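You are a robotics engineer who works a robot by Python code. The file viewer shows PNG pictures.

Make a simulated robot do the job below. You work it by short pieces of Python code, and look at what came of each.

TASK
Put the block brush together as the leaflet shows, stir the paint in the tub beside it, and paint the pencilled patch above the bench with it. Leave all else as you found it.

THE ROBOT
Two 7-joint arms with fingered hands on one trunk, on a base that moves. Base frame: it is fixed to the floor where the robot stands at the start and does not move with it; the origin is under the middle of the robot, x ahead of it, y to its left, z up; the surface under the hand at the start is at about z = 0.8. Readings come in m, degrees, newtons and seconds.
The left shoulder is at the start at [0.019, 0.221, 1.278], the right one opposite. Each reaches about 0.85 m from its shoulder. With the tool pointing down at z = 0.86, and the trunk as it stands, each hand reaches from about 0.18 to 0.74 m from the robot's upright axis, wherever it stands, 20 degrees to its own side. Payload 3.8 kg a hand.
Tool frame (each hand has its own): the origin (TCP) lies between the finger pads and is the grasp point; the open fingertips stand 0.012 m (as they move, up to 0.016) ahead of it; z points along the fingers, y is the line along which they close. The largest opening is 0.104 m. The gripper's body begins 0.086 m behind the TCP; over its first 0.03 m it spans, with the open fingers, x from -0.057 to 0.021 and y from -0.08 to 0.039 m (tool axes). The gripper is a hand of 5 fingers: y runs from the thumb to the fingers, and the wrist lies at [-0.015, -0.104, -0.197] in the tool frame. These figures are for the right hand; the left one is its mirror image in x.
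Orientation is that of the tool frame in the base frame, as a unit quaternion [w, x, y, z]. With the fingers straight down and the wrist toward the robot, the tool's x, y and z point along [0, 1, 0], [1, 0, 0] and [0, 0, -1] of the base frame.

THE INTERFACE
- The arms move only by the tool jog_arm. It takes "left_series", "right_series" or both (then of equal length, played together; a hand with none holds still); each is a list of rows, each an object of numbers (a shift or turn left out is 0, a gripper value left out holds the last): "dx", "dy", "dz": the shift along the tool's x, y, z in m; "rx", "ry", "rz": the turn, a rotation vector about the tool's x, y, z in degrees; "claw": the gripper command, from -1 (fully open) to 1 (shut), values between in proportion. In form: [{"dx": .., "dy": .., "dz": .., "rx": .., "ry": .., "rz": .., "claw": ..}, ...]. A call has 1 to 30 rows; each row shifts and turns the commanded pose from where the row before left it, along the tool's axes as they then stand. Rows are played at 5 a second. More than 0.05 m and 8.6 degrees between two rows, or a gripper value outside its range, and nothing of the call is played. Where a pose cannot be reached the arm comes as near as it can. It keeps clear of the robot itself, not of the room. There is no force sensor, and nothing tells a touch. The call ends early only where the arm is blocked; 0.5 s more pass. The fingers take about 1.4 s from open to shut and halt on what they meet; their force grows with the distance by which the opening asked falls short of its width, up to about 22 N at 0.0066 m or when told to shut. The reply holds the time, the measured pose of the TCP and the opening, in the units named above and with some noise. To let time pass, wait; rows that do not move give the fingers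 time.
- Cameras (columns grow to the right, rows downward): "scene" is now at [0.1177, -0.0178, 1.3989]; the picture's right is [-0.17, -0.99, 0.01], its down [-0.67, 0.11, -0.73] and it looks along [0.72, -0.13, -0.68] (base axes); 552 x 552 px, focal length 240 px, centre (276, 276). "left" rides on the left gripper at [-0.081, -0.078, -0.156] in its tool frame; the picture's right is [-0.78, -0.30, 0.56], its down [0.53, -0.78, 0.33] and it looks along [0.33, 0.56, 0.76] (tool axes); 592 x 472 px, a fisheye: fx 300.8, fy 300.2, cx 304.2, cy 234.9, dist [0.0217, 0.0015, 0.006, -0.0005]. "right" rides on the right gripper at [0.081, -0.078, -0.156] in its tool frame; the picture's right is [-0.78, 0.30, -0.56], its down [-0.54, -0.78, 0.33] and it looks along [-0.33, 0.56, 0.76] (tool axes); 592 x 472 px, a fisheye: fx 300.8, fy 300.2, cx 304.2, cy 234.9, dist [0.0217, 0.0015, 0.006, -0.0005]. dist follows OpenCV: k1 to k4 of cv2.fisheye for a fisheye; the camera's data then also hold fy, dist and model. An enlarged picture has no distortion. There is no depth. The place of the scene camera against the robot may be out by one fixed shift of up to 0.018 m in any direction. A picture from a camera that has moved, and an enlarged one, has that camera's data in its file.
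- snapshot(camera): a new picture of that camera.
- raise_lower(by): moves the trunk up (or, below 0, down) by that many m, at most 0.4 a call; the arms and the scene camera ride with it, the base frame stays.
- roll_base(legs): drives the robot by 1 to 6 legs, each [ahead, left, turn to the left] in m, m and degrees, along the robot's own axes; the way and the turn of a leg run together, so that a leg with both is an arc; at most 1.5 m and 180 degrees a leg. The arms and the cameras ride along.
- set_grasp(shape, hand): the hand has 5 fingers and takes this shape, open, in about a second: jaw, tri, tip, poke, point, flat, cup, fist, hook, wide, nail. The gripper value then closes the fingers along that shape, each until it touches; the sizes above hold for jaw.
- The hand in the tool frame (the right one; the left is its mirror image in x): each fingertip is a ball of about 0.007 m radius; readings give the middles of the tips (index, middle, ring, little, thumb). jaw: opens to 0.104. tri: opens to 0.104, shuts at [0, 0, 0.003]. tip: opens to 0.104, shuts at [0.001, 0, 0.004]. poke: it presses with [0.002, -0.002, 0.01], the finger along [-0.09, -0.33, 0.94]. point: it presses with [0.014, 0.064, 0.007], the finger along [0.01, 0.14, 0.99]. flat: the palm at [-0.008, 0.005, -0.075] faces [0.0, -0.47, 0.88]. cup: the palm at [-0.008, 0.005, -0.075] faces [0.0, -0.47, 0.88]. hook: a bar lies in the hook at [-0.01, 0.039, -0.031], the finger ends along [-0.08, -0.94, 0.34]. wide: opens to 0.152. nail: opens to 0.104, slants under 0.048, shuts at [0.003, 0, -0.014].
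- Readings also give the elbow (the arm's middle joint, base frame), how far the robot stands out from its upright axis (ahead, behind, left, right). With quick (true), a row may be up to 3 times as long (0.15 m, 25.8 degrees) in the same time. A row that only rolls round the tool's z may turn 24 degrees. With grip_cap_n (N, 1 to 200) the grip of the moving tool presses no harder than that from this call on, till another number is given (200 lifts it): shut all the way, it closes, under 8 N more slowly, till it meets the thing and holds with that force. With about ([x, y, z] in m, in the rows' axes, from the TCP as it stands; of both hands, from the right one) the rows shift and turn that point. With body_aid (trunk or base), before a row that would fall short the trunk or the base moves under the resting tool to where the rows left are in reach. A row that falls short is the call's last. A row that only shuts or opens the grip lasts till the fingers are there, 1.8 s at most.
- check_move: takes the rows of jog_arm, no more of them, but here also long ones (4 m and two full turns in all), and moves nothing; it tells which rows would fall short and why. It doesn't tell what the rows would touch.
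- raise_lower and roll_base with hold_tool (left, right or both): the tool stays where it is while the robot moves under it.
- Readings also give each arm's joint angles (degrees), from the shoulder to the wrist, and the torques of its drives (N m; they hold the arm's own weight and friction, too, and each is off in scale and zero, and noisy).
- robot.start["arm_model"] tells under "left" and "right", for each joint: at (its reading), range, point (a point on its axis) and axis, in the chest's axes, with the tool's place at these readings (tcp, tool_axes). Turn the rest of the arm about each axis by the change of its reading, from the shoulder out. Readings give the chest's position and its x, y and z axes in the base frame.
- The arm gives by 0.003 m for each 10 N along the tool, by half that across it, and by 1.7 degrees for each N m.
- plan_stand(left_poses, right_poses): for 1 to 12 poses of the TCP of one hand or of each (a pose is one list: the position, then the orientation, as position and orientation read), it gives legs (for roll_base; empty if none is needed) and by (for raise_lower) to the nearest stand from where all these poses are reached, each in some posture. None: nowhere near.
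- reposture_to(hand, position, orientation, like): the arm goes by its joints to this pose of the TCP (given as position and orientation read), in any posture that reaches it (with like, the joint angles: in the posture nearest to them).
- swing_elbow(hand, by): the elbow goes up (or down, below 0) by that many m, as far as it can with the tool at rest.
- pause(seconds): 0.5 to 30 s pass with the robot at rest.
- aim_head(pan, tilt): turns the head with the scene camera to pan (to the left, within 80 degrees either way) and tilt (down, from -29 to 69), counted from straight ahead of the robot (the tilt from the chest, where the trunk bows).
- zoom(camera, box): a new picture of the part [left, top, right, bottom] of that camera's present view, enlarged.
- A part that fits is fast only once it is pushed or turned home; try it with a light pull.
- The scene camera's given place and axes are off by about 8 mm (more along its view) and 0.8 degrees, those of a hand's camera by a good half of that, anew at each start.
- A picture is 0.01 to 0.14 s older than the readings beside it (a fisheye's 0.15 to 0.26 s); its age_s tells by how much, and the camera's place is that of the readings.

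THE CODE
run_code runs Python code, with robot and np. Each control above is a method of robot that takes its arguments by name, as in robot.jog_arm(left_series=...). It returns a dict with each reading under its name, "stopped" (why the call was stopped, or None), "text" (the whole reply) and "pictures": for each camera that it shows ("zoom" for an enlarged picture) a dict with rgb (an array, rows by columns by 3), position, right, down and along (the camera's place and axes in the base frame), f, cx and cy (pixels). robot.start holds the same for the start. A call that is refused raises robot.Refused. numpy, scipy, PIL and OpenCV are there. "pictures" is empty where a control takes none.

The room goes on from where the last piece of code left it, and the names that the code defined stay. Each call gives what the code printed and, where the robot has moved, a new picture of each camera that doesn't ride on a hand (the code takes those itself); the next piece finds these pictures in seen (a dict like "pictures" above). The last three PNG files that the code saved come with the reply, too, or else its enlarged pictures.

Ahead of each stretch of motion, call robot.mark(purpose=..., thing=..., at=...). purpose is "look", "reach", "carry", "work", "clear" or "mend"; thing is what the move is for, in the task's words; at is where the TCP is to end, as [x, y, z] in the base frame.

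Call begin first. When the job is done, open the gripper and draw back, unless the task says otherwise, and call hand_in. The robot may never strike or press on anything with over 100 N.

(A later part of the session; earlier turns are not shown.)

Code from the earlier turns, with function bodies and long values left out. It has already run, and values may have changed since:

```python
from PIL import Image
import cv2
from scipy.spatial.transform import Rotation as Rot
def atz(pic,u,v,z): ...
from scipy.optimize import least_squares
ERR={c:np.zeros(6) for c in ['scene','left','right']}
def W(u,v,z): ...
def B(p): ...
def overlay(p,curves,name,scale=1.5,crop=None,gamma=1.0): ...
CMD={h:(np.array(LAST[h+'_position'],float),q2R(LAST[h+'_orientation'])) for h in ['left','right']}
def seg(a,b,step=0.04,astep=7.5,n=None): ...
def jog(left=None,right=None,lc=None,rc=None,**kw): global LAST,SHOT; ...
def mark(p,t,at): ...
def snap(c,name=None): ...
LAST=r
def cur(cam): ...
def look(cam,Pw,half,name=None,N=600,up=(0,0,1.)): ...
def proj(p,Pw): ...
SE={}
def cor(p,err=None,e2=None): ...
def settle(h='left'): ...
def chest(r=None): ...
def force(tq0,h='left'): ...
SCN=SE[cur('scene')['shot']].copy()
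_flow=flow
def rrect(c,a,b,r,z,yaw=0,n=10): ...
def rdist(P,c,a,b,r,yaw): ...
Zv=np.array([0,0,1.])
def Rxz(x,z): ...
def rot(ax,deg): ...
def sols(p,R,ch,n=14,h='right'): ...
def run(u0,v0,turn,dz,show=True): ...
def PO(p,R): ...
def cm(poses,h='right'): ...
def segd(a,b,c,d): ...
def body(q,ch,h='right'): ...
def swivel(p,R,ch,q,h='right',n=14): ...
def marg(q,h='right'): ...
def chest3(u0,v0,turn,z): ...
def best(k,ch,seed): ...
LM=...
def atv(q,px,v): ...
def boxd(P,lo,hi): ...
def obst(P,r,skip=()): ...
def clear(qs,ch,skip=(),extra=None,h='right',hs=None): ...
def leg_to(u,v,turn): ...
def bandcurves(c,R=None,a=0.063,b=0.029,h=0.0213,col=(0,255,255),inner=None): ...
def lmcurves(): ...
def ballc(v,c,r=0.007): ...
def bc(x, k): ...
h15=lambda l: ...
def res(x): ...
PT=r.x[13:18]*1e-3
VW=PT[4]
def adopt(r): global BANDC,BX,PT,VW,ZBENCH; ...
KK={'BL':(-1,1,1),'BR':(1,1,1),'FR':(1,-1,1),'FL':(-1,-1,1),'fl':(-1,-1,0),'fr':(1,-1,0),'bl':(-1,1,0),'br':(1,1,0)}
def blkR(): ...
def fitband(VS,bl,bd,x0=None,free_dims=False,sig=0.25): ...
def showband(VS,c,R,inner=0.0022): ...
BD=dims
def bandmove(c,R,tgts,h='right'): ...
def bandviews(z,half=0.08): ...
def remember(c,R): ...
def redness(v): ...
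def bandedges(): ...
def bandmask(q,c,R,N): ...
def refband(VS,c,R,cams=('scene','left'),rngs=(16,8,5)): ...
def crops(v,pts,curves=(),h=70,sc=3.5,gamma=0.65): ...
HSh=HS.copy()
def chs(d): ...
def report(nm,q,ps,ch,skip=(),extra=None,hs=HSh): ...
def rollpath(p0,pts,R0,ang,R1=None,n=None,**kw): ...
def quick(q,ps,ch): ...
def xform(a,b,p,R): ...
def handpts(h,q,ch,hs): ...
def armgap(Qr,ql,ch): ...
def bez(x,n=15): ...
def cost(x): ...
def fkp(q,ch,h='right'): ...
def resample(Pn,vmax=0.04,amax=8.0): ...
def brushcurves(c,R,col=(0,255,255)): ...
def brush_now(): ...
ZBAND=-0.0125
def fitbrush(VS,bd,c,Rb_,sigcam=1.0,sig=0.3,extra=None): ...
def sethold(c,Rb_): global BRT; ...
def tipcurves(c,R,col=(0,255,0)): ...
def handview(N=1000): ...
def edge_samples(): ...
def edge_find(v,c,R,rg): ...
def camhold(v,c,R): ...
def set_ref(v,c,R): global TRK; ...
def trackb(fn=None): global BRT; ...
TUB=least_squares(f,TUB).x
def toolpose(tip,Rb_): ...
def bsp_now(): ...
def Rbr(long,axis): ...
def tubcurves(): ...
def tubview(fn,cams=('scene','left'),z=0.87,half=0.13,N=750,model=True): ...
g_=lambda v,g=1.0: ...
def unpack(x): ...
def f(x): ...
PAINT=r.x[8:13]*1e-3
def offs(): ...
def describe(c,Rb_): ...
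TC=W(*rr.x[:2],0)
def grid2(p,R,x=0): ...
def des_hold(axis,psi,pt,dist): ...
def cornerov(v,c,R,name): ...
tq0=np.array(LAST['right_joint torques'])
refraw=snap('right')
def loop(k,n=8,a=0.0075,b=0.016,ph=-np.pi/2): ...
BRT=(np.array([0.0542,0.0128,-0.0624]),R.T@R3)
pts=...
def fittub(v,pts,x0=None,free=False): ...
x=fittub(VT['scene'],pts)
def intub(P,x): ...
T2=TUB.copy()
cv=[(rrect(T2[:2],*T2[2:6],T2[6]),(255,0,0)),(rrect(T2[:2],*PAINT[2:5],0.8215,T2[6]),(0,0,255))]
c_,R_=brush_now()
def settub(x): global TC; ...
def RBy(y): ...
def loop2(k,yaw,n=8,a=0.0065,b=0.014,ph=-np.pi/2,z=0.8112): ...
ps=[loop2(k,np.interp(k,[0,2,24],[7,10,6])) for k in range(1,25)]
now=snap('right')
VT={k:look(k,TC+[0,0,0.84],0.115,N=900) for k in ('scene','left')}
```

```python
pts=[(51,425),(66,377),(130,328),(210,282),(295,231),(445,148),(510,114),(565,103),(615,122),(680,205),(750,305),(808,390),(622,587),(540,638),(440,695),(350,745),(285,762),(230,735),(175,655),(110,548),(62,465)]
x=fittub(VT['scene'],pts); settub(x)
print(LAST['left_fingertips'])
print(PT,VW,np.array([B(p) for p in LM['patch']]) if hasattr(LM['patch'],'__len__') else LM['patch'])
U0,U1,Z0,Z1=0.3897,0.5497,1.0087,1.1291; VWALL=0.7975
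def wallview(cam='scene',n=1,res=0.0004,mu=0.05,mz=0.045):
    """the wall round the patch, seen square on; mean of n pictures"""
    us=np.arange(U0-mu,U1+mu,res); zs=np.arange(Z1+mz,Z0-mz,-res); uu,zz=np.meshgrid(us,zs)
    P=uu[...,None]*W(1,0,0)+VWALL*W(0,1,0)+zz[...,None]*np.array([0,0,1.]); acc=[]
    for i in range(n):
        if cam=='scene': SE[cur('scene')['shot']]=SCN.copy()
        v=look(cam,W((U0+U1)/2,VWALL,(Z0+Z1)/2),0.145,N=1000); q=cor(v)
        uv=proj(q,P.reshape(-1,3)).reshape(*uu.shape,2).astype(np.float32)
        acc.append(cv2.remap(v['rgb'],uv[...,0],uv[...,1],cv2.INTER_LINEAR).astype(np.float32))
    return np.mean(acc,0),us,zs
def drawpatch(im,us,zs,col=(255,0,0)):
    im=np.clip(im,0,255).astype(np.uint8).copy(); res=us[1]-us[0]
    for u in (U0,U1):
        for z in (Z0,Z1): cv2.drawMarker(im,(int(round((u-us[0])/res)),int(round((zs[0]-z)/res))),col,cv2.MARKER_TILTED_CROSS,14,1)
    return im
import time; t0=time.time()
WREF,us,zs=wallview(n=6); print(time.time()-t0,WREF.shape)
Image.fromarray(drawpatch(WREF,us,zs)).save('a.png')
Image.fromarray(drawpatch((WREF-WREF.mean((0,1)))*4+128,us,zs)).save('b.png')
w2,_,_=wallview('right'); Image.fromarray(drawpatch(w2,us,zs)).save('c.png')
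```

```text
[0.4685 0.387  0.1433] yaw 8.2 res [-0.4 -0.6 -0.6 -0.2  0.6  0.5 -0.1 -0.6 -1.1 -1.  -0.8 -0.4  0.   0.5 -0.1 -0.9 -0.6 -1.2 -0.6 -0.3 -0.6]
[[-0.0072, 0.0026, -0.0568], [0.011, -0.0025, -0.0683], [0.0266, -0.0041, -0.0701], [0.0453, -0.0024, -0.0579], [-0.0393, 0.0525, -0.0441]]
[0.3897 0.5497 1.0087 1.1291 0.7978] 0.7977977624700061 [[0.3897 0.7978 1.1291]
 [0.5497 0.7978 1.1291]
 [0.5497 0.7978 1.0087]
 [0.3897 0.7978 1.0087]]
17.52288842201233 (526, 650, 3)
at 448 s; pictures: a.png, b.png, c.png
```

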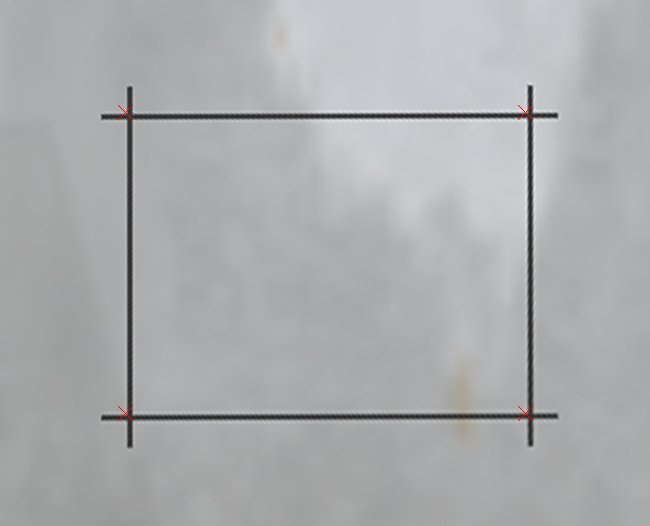

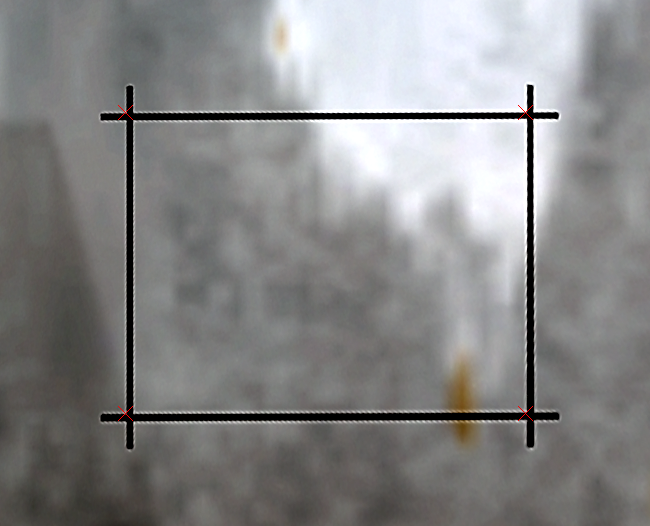

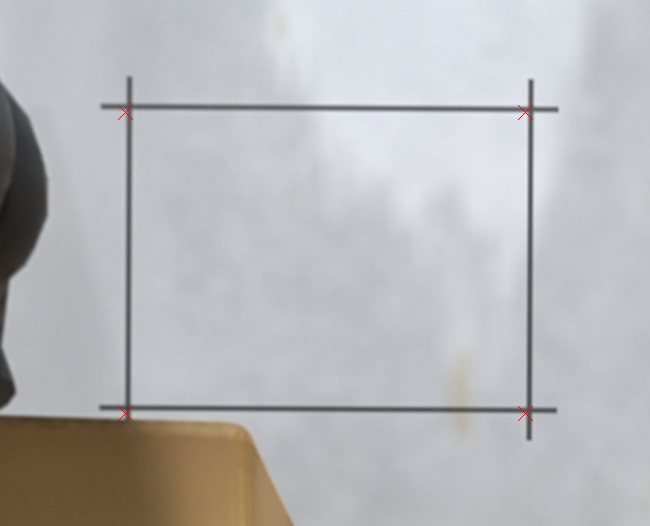

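```python
U0p,U1p,Z0p,Z1p=0.3914,0.5516,1.0090,1.1290
print(HSh)
Uv,Vv=W(1,0,0),W(0,1,0)
q0=np.array(LAST['right_joint angles']); ch=chest()
def brushpath(way,n=200):
    """way: list of (tip, Rbrush) keys -> dense poses"""
    out=[]
    for a,b in zip(way[:-1],way[1:]): out+=seg(a,b,n=n)
    return out
for nm,RW in (('long -Z',Rbr([0,0,-1.],Vv)),('long -U',Rbr(-Uv,Vv))):
    up=toolpose(TC+[0,0,0.885],RBy(8.2))
    ps1=seg(CMD['right'],up,step=0.02)
    pw=toolpose(W(0.42,0.78,1.069),RW)
    ps2=_flow(up,[up[0]+[0,0,0.06]+0.03*Vv,pw[0]-0.08*Vv,pw[0]],pw[1],rot=(0.05,0.8))
    ps3=seg(pw,toolpose(W(0.40,0.7975,1.10),RW))+seg(toolpose(W(0.40,0.7975,1.10),RW),toolpose(W(0.545,0.7975,1.10),RW))+seg(toolpose(W(0.545,0.7975,1.10),RW),toolpose(W(0.545,0.7975,1.04),RW))+seg(toolpose(W(0.545,0.7975,1.04),RW),toolpose(W(0.40,0.7975,1.04),RW))
    print(nm)
    q=report('up',q0,ps1,ch,skip=('head',)); q=report('go',q,ps2,ch,skip=('head',),extra=bsp_now()); q=report('paint',q,ps3,ch,skip=('head',))
```

```text
[[ 0.006  0.025  0.003  0.009]
 [-0.028  0.025  0.     0.009]
 [-0.043  0.025 -0.019  0.009]
 [ 0.    -0.026  0.002  0.01 ]
 [ 0.007  0.032 -0.034  0.01 ]
 [-0.045  0.032 -0.045  0.01 ]
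 [ 0.003 -0.035 -0.051  0.012]
 [ 0.005  0.025 -0.078  0.018]
 [-0.04   0.02  -0.08   0.018]
 [ 0.005 -0.028 -0.092  0.018]
 [-0.04  -0.02  -0.105  0.02 ]
 [-0.015 -0.05  -0.13   0.043]
 [-0.015 -0.071 -0.16   0.043]
 [-0.015 -0.104 -0.197  0.048]
 [ 0.085 -0.085 -0.165  0.024]
 [ 0.05  -0.085 -0.165  0.012]]
long -Z
up     4 [-40.  38. -11. 123.  22.   7. -97.] err 0.000 marg 21 body 0.271 dq 4 {'bench': 0.063, 'tub': 0.045}
go     18 [ 55.  37. -67.  62. -44.  53. -98.] err 0.000 marg 20 body 0.278 dq 9 {'wall': 0.014, 'standR': 0.068, 'tub': 0.038, 'board': 0.022}
paint  12 [  55.   28.  -67.   48.  -44.   55. -103.] err 0.000 marg 31 body 0.282 dq 9 {'wall': 0.027, 'board': 0.003}
long -U
up     4 [-40.  38. -11. 123.  22.   7. -97.] err 0.000 marg 21 body 0.271 dq 4 {'bench': 0.063, 'tub': 0.045}
go     15 [  39.    2.  -14.   14.  -13.  103. -109.] err 0.110 marg 5 body 0.243 dq 36 {'bench': 0.075, 'wall': 0.061, 'standR': 0.061, 'tub': 0.031, 'frame': 0.054, 'board': 0.027}
paint  12 [ 39.  16.  -4.  14.  -6. 103. -96.] err 0.115 marg 12 body 0.243 dq 5 {'bench': 0.079, 'frame': 0.058}
at 448 s; pictures: none, as the robot has not moved
```

```python
up=toolpose(TC+[0,0,0.888],RBy(8.2))
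mid=toolpose(TC+W(0.001,-0.004,0.828),RBy(7.5))
ps=seg(CMD['right'],mid,n=2)+seg(mid,up,n=3)
mark('carry','brush',up[0])
r=jog(right=ps)
SE[cur('scene')['shot']]=SCN.copy()
c_,R_=brush_now()
a=look('scene',TC+[0,0,0.84],0.115,'a',N=800); b=look('left',TC+[0,0,0.87],0.10,'b',N=800)
VR=look('right',c_+R_[:,2]*0.025,0.085,N=1000); overlay(VR,brushcurves(c_,R_)[:2]+tipcurves(c_,R_),'c',scale=1,gamma=0.8)
print(LAST['right_fingertips'])
```

```text
right at [0.4788 0.4535 0.9934] err mm [ 0.9553  0.1564 -0.565 ] deg [ 0.34 -0.13 -0.18] w 0.0103 t 450.5
[[0.0009, 0.017, 0.0033], [-0.0087, -0.004, -0.0513], [-0.0232, -0.0106, -0.0562], [-0.0349, -0.0108, -0.0568], [0.0023, 0.0109, -0.0026]]
at 455 s; pictures: scene, a.png, b.png, c.png
```

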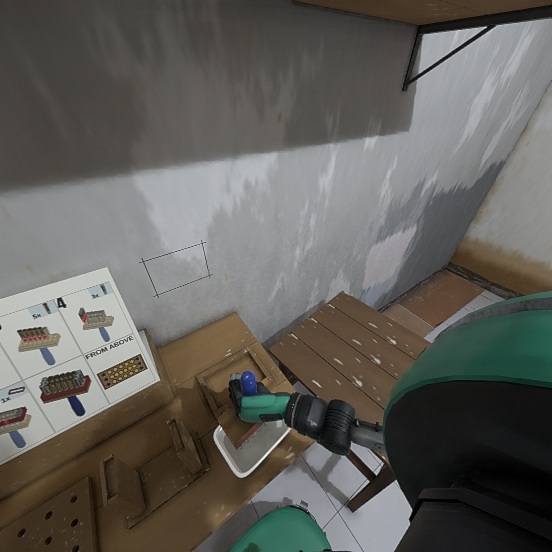

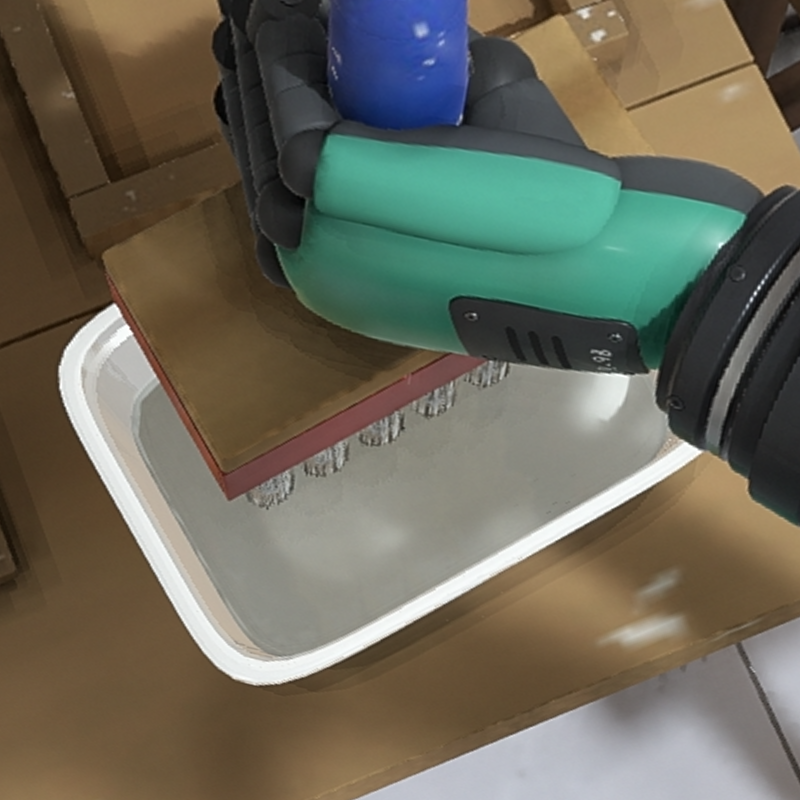

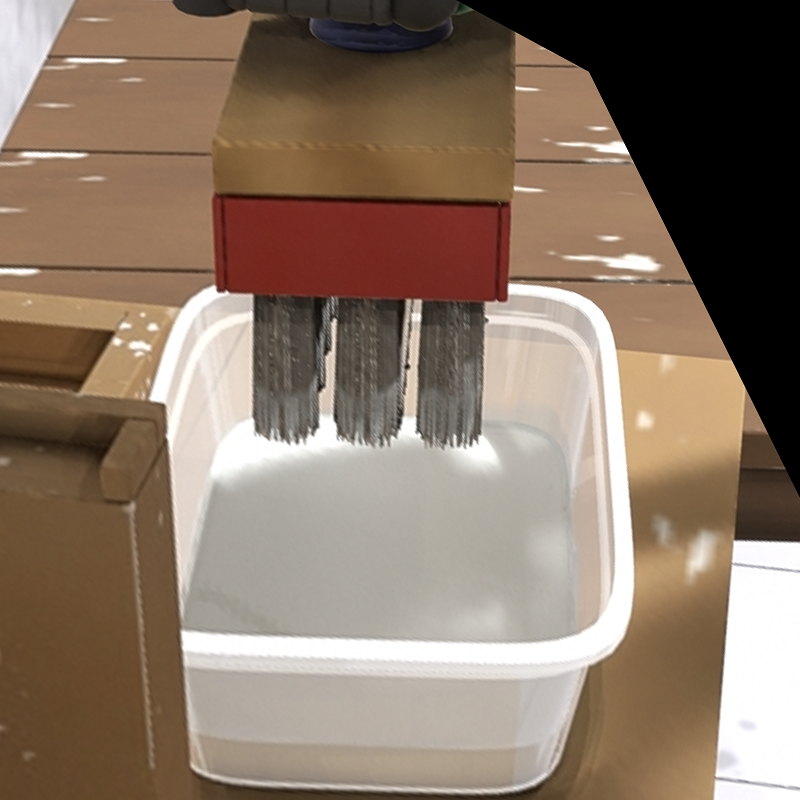

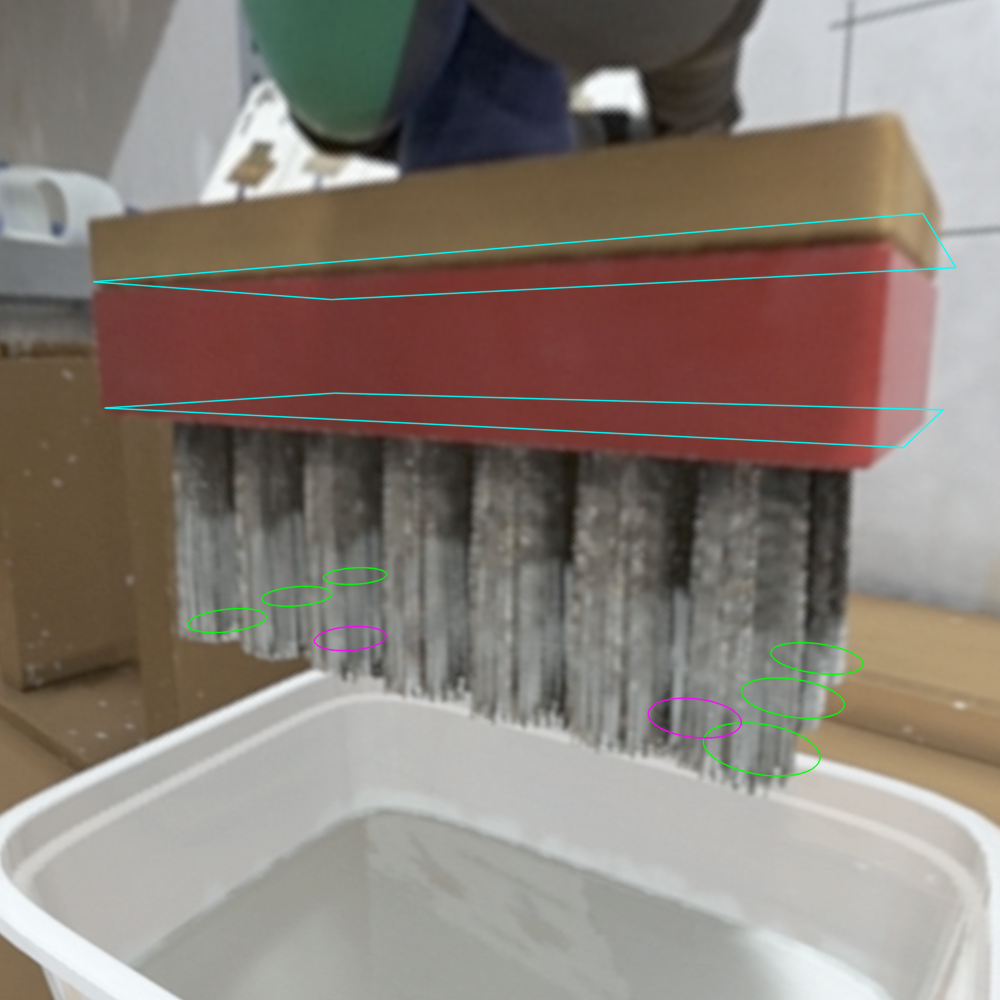

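```python
now2=snap('right')
def crop(p): return cv2.resize(p['rgb'][20:340,90:450],None,fx=1.4,fy=1.4,interpolation=cv2.INTER_CUBIC)
Image.fromarray(np.concatenate([crop(refraw),crop(now),crop(now2)],1)).save('a.png')
VS={k:look(k,c_,0.09,N=900) for k in ('left','right')}
for k,n in zip(VS,'bc'): cornerov(VS[k],c_,R_,n)
SE[cur('scene')['shot']]=SCN.copy(); VS['scene']=look('scene',c_,0.09,N=900)
```

```text
at 461 s; pictures: a.png, b.png, c.png
```

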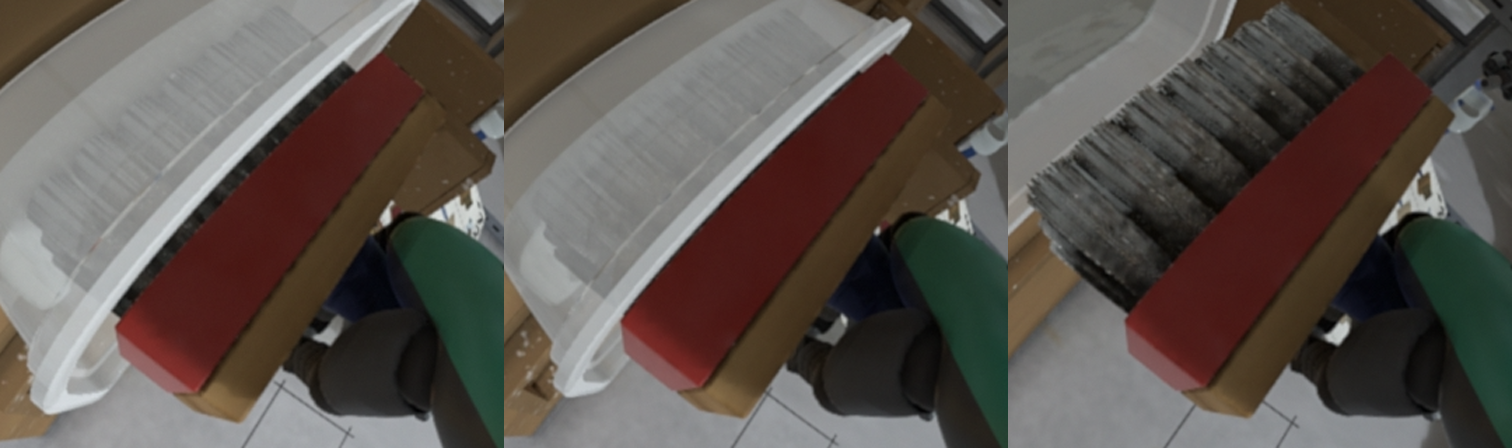

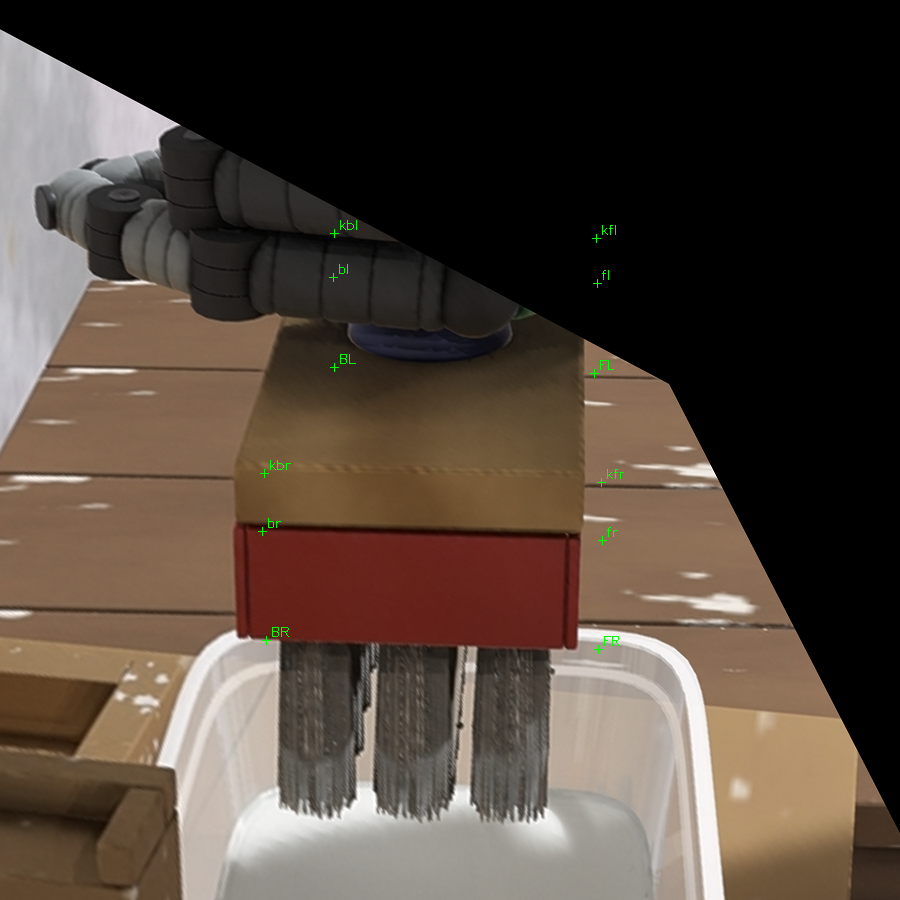

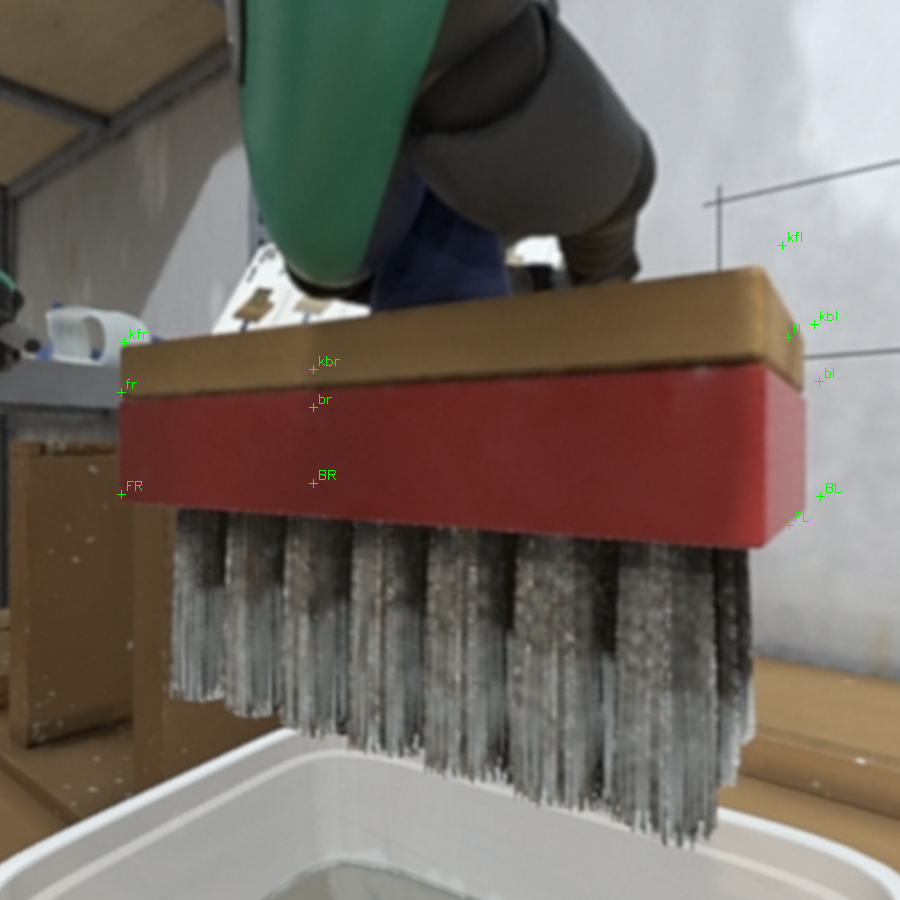

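```python
RW=Rbr([0,0,-1.],Vv)
def wp(u,z,gap=0.0,Rb_=None): return toolpose(W(u,VWALL-gap,z),RW if Rb_ is None else Rb_)
def towall(start,pw):
    return _flow(start,[start[0]+[0,0,0.05]+0.03*Vv,pw[0]-0.07*Vv,pw[0]],pw[1],rot=(0.03,0.82),rad=0.06)
pw=wp(0.524,1.069,0.013)
ps=towall(CMD['right'],pw)
q0=np.array(LAST['right_joint angles'])
report('go',q0,ps,chest(),skip=('head',),extra=bsp_now()); t=cm(ps); print(t[:200])
if t.startswith('every row'):
    mark('carry','brush',pw[0])
    r=jog(right=ps); settle('right')
    c_,R_=brush_now(); print('tip',B(c_+R_[:,2]*0.056),[B(R_[:,i]).round(3) for i in range(3)])
    tqW=np.array(LAST['right_joint torques'])
    RAW=snap('right','a')
    VR=look('right',c_+R_[:,2]*0.04,0.10,N=1100)
    pc=[(np.array([W(U0p,VWALL,Z0p),W(U1p,VWALL,Z0p),W(U1p,VWALL,Z1p),W(U0p,VWALL,Z1p),W(U0p,VWALL,Z0p)]),(255,0,0))]
    overlay(VR,brushcurves(c_,R_)[:2]+tipcurves(c_,R_)+pc,'b',scale=1,gamma=0.8)
    SE[cur('scene')['shot']]=SCN.copy(); VSc=look('scene',c_+R_[:,2]*0.02,0.14,N=1000); overlay(VSc,brushcurves(c_,R_)[:2]+tipcurves(c_,R_)+pc,'c',scale=1)
```

```text
go     17 [  51.   40.  -54.   52.  -48.   68. -103.] err 0.000 marg 20 body 0.279 dq 9 {'wall': 0.009, 'standR': 0.071, 'tub': 0.035}
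every row is in reach
right fingertips at the last pose, as now bent (base frame): [[0.803, -0.17, 1.072], [0.808, -0.23, 1.078], [0.793, -0.239, 1.081], [0.783, -0.243, 1.08], [0.805, -0.177, 1.077]]
right at [0.4619 0.6795 1.086 ] err mm [ 2.3307  0.951  -1.7558] deg [-0.35  0.35 -0.07] w 0.0082 t 467.0
settled [0.4622 0.6794 1.086 ] err [ 2.6095  0.8401 -1.7558] [-0.3   0.36 -0.32] w 0.0082 tips [-0.0003, 0.018, 0.0042] [0.0019, 0.0113, -0.0016] q [49.6, 39.8, -51.8, 51.6, -49.8, 68.8, -102.6]
tip [0.5271 0.7849 1.0663] [array([-0.006, -0.005, -1.   ]), array([-1.   ,  0.006,  0.006]), array([ 0.006,  1.   , -0.005])]
at 472 s; pictures: scene, a.png, b.png, c.png
```

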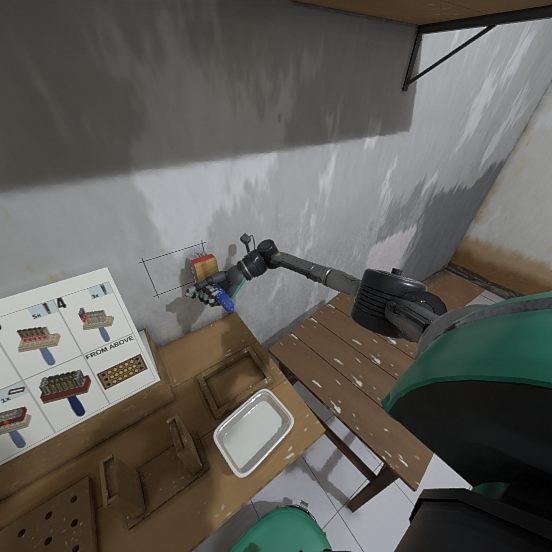

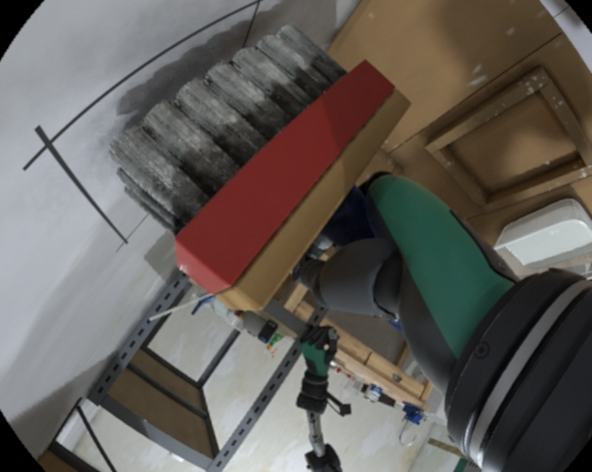

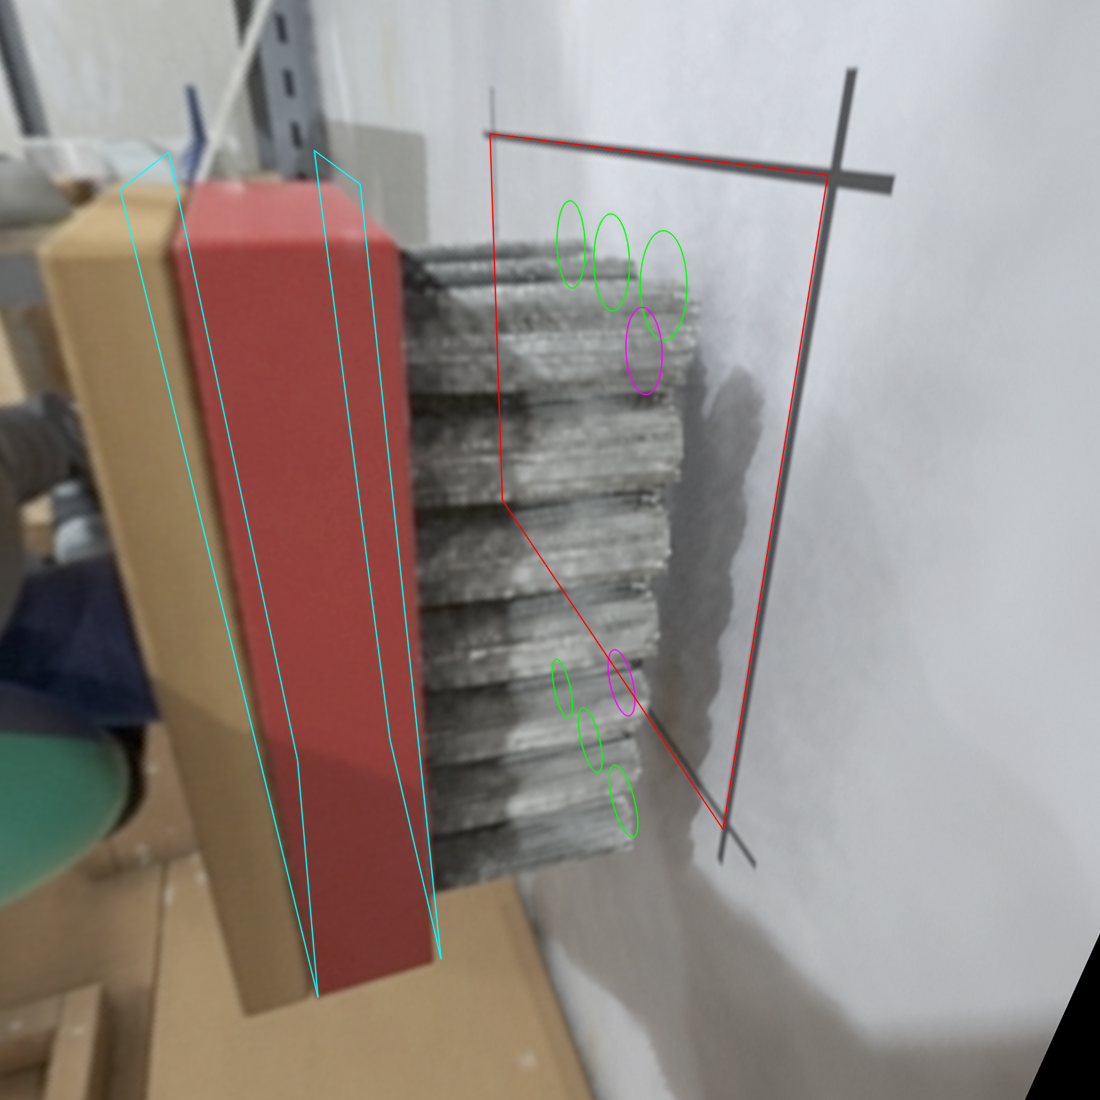

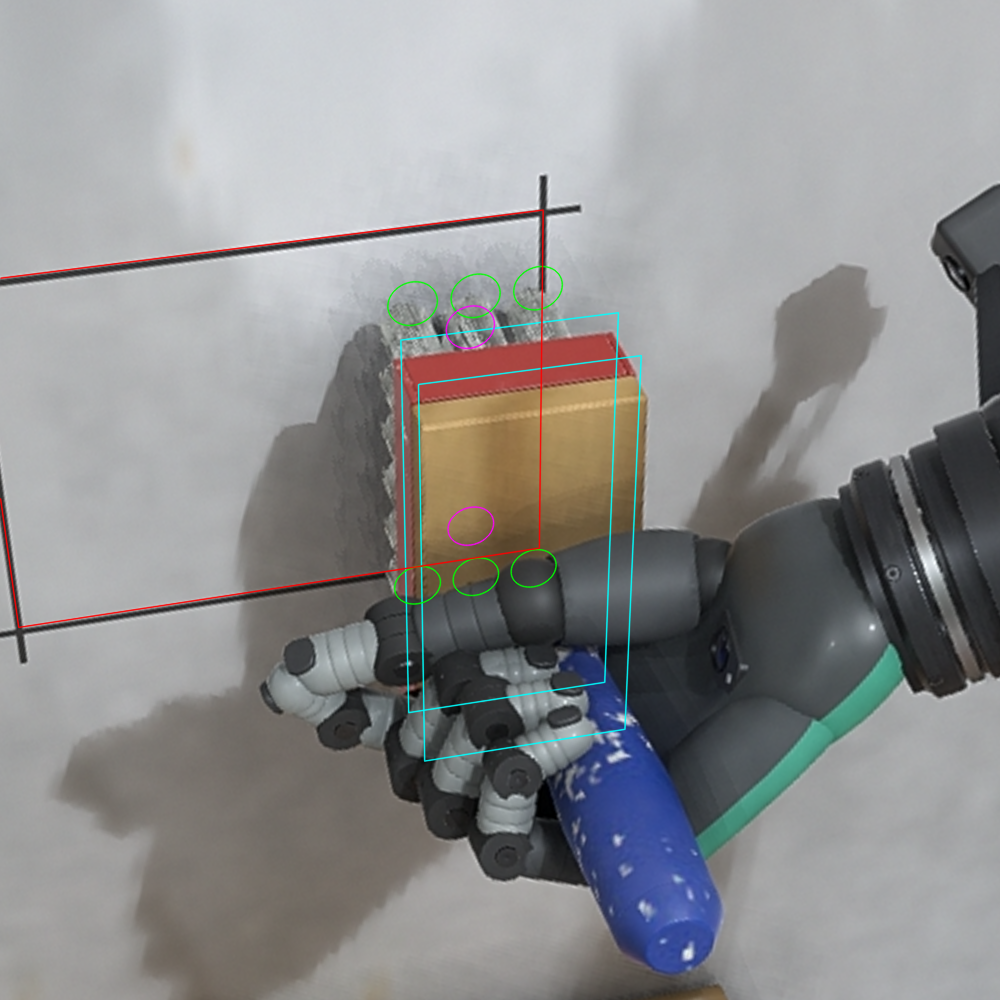

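```python
SE[cur('scene')['shot']]=SCN.copy()
VS={'right':VR,'scene':look('scene',W(0.485,0.76,1.07),0.125,N=1100)}
cornerov(VS['right'],c_,R_,'a'); cornerov(VS['scene'],c_,R_,'b')
v=look('scene',c_+[0,0,0.05],0.05,'c',N=1000); VS2=v
```

```text
at 476 s; pictures: a.png, b.png, c.png
```

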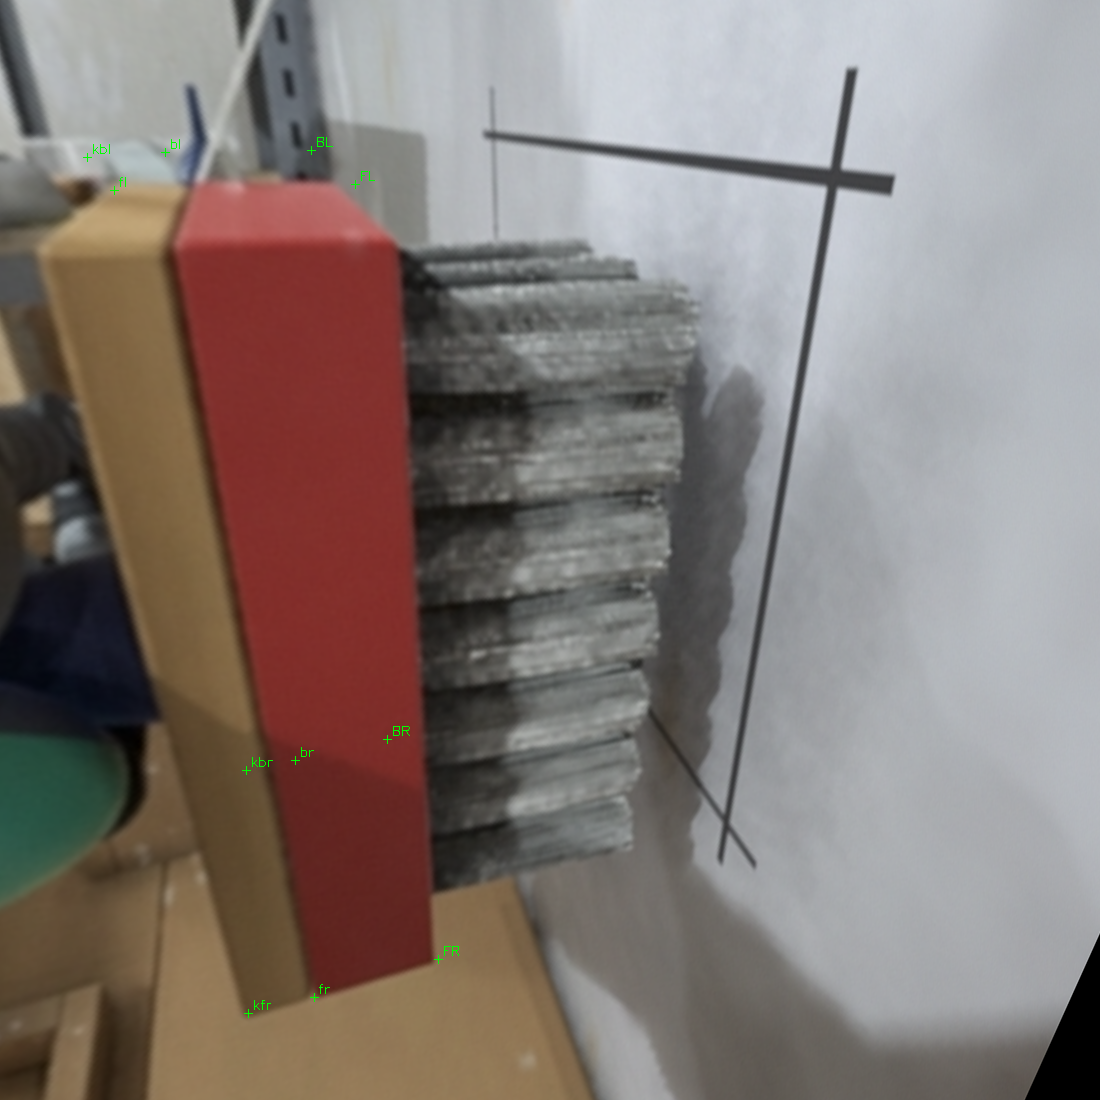

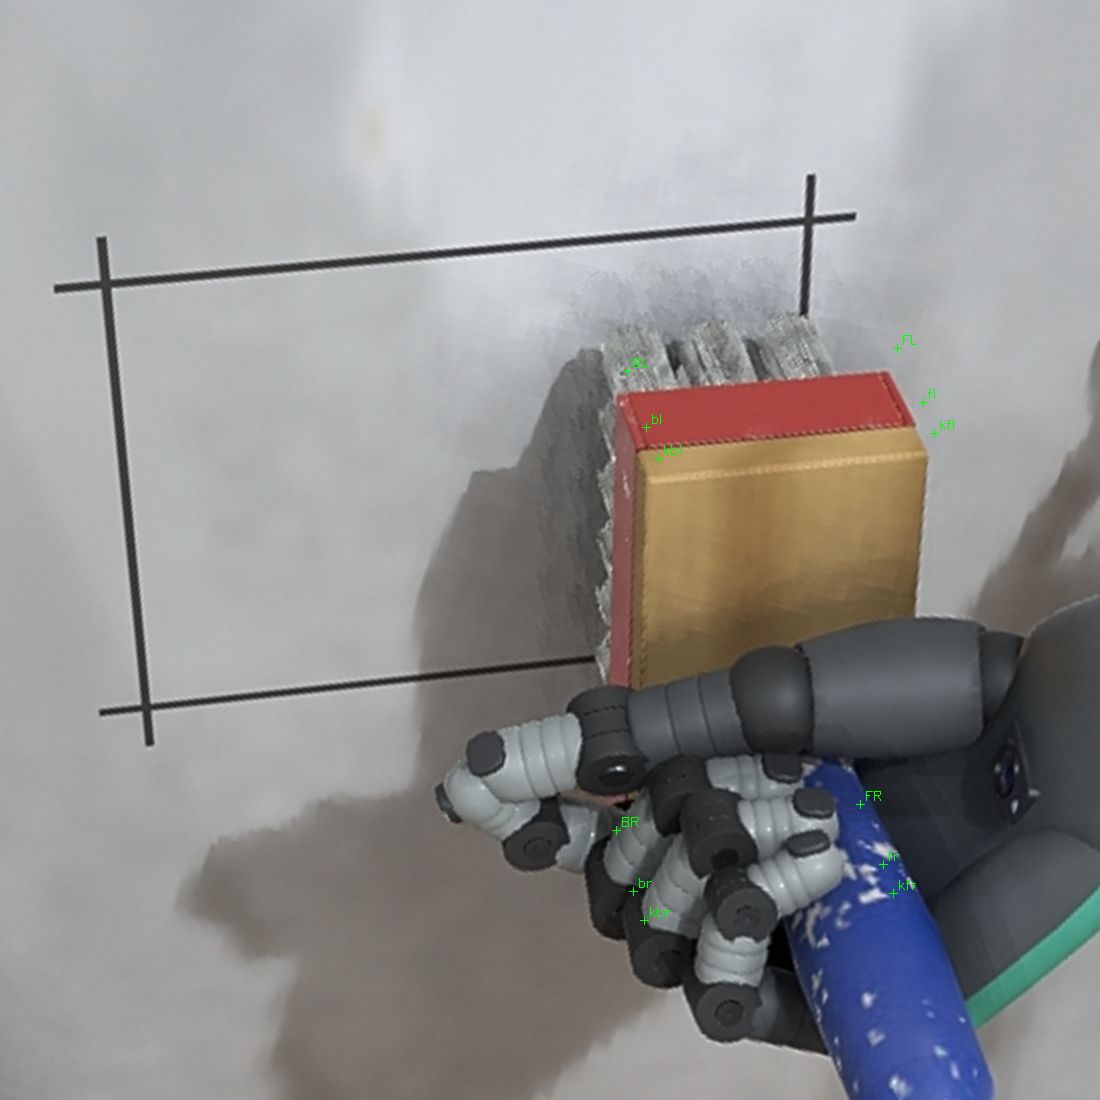

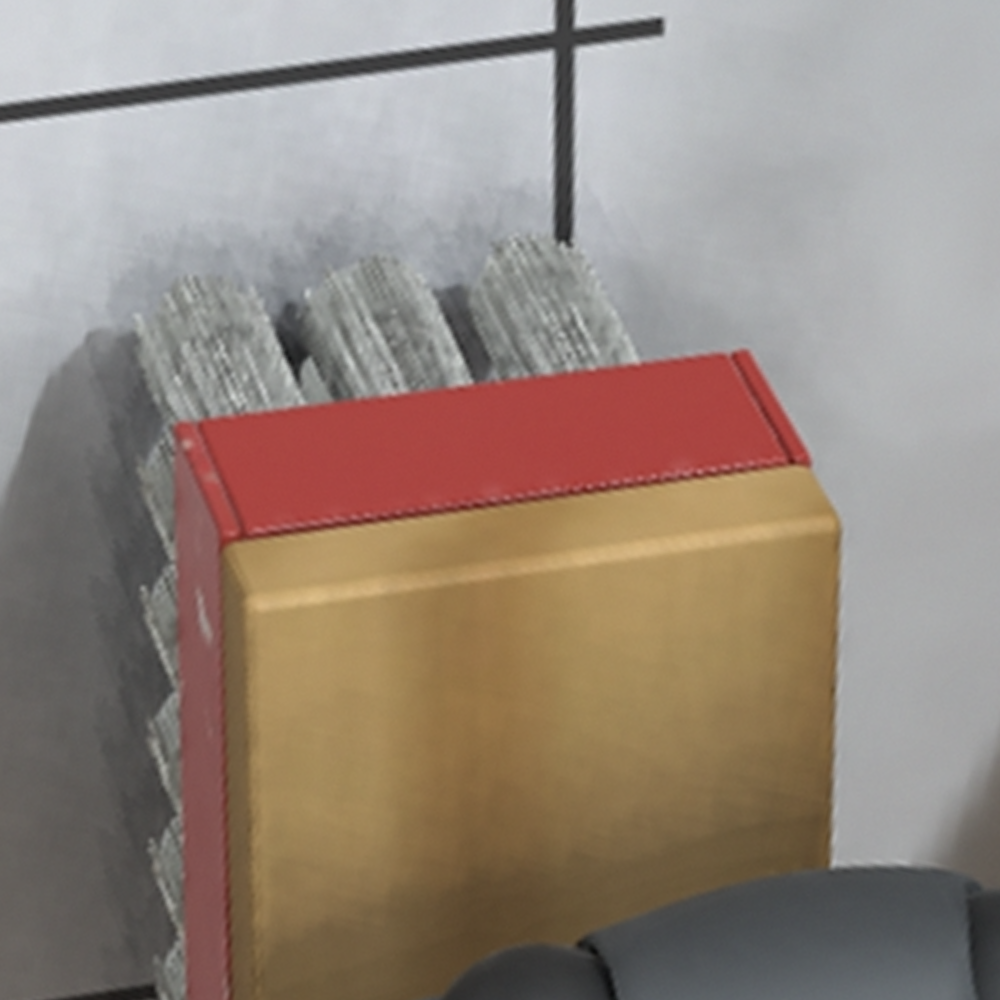

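```python
PC={'TL':(U0p,Z1p),'TR':(U1p,Z1p),'BL':(U0p,Z0p),'BR':(U1p,Z0p)}
def fitwall(VS,bd,pd,c,Rb_,sig=0.35,sigp=0.15):
    cams=list(bd)
    def pose(x): return c+x[:3]*1e-3,Rot.from_rotvec(np.radians(x[3:6])).as_matrix()@Rb_
    def f(x):
        c2,R2=pose(x); out=list(x[:6]/20)
        for i,cam in enumerate(cams):
            v=VS[cam]; e=x[6+6*i:12+6*i]; q=cor(v,ERR[cam]+(SCN if cam=='scene' else 0)+e*1e-3); out+=list(e/np.array([2,2,2,3,3,4]))
            for k,px in bd[cam].items():
                P=c2+R2@(np.array(KK[k])*BD+[0,0,ZBAND]); out+=list((proj(q,P)[0]-px)*np.linalg.norm(P-q['position'])/v['f']*1e3/sig)
            for k,px in pd[cam].items():
                P=W(PC[k][0],VWALL,PC[k][1]); out+=list((proj(q,P)[0]-px)*np.linalg.norm(P-q['position'])/v['f']*1e3/sigp)
        return np.array(out)
    r=least_squares(f,np.zeros(6+6*len(cams)),loss='soft_l1',f_scale=1.5); sd=np.sqrt(np.diag(np.linalg.inv(r.jac.T@r.jac)))
    c2,R2=pose(r.x); print('brush',B(c2).round(4),'moved',B(r.x[:3]).round(1),'turned',B(r.x[3:6]).round(2),'rms %.2f'%np.sqrt(np.mean(r.fun**2)),'sd',sd[:6].round(2)); print(r.x[6:].reshape(-1,6).round(1))
    for i,cam in enumerate(cams): SE[VS[cam]['shot']]=(SCN if cam=='scene' else 0)+r.x[6+6*i:12+6*i]*1e-3
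    print('tip',B(c2+R2[:,2]*0.056).round(4),[B(R2[:,i]).round(3) for i in range(3)]); print(r.fun.round(1))
    return c2,R2
bd={'right':{'FL':(399,237),'fl':(176,243),'kfl':(38,250),'BL':(337,183),'bl':(193,183),'kbl':(107,187),'FR':(435,961),'fr':(311,997),'kfr':(246,1018)},
    'scene':{'BL':(616,394),'FL':(889,372),'bl':(635,452),'fl':(916,426),'kbl':(647,484),'kfl':(928,457)}}
pd={'right':{'TL':(493,135),'TR':(835,179),'BR':(727,824)},'scene':{'TL':(106,284),'TR':(809,220),'BL':(147,707)}}
c4,R4=fitwall(VS,bd,pd,c_,R_)
overlay(VS['right'],brushcurves(c4,R4)[:2]+tipcurves(c4,R4)+pc,'a',scale=1); overlay(VS['scene'],brushcurves(c4,R4)+tipcurves(c4,R4)+pc,'b',scale=1);
```

```text
brush [0.5247 0.728  1.0617] moved [-2.1 -0.9 -4.9] turned [-1.55  0.3   0.22] rms 1.44 sd [0.24 0.23 0.19 0.15 0.2  0.39]
[[ 2.3  1.8 -0.3  5.  -4.8 -1.7]
 [-0.1 -2.2  0.5 -2.2 -1.   1.2]]
tip [0.5248 0.7839 1.0599] [array([-0.011, -0.032, -0.999]), array([-1.   ,  0.002,  0.011]), array([ 0.002,  0.999, -0.032])]
[-0.1  0.1 -0.2 -0.   0.1  0.   1.2  0.9 -0.2  1.7 -1.6 -0.4 -3.5  0.8 -3.  -0.3  2.1 -0.1 -3.5  0.9 -1.   0.1  5.1  0.2 -2.   1.   0.9  0.9  1.1 -3.   0.3
 -0.   0.7 -0.7 -0.3  0.  -0.1 -1.1  0.3 -0.7 -0.3  0.3  1.5  1.1 -0.9  0.4  1.7 -1.6 -1.3 -0.7  1.8 -2.5 -1.6 -1.3 -1.   0.5  1.1  1.3 -0.3 -0.4]
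at 476 s; pictures: a.png, b.png
```

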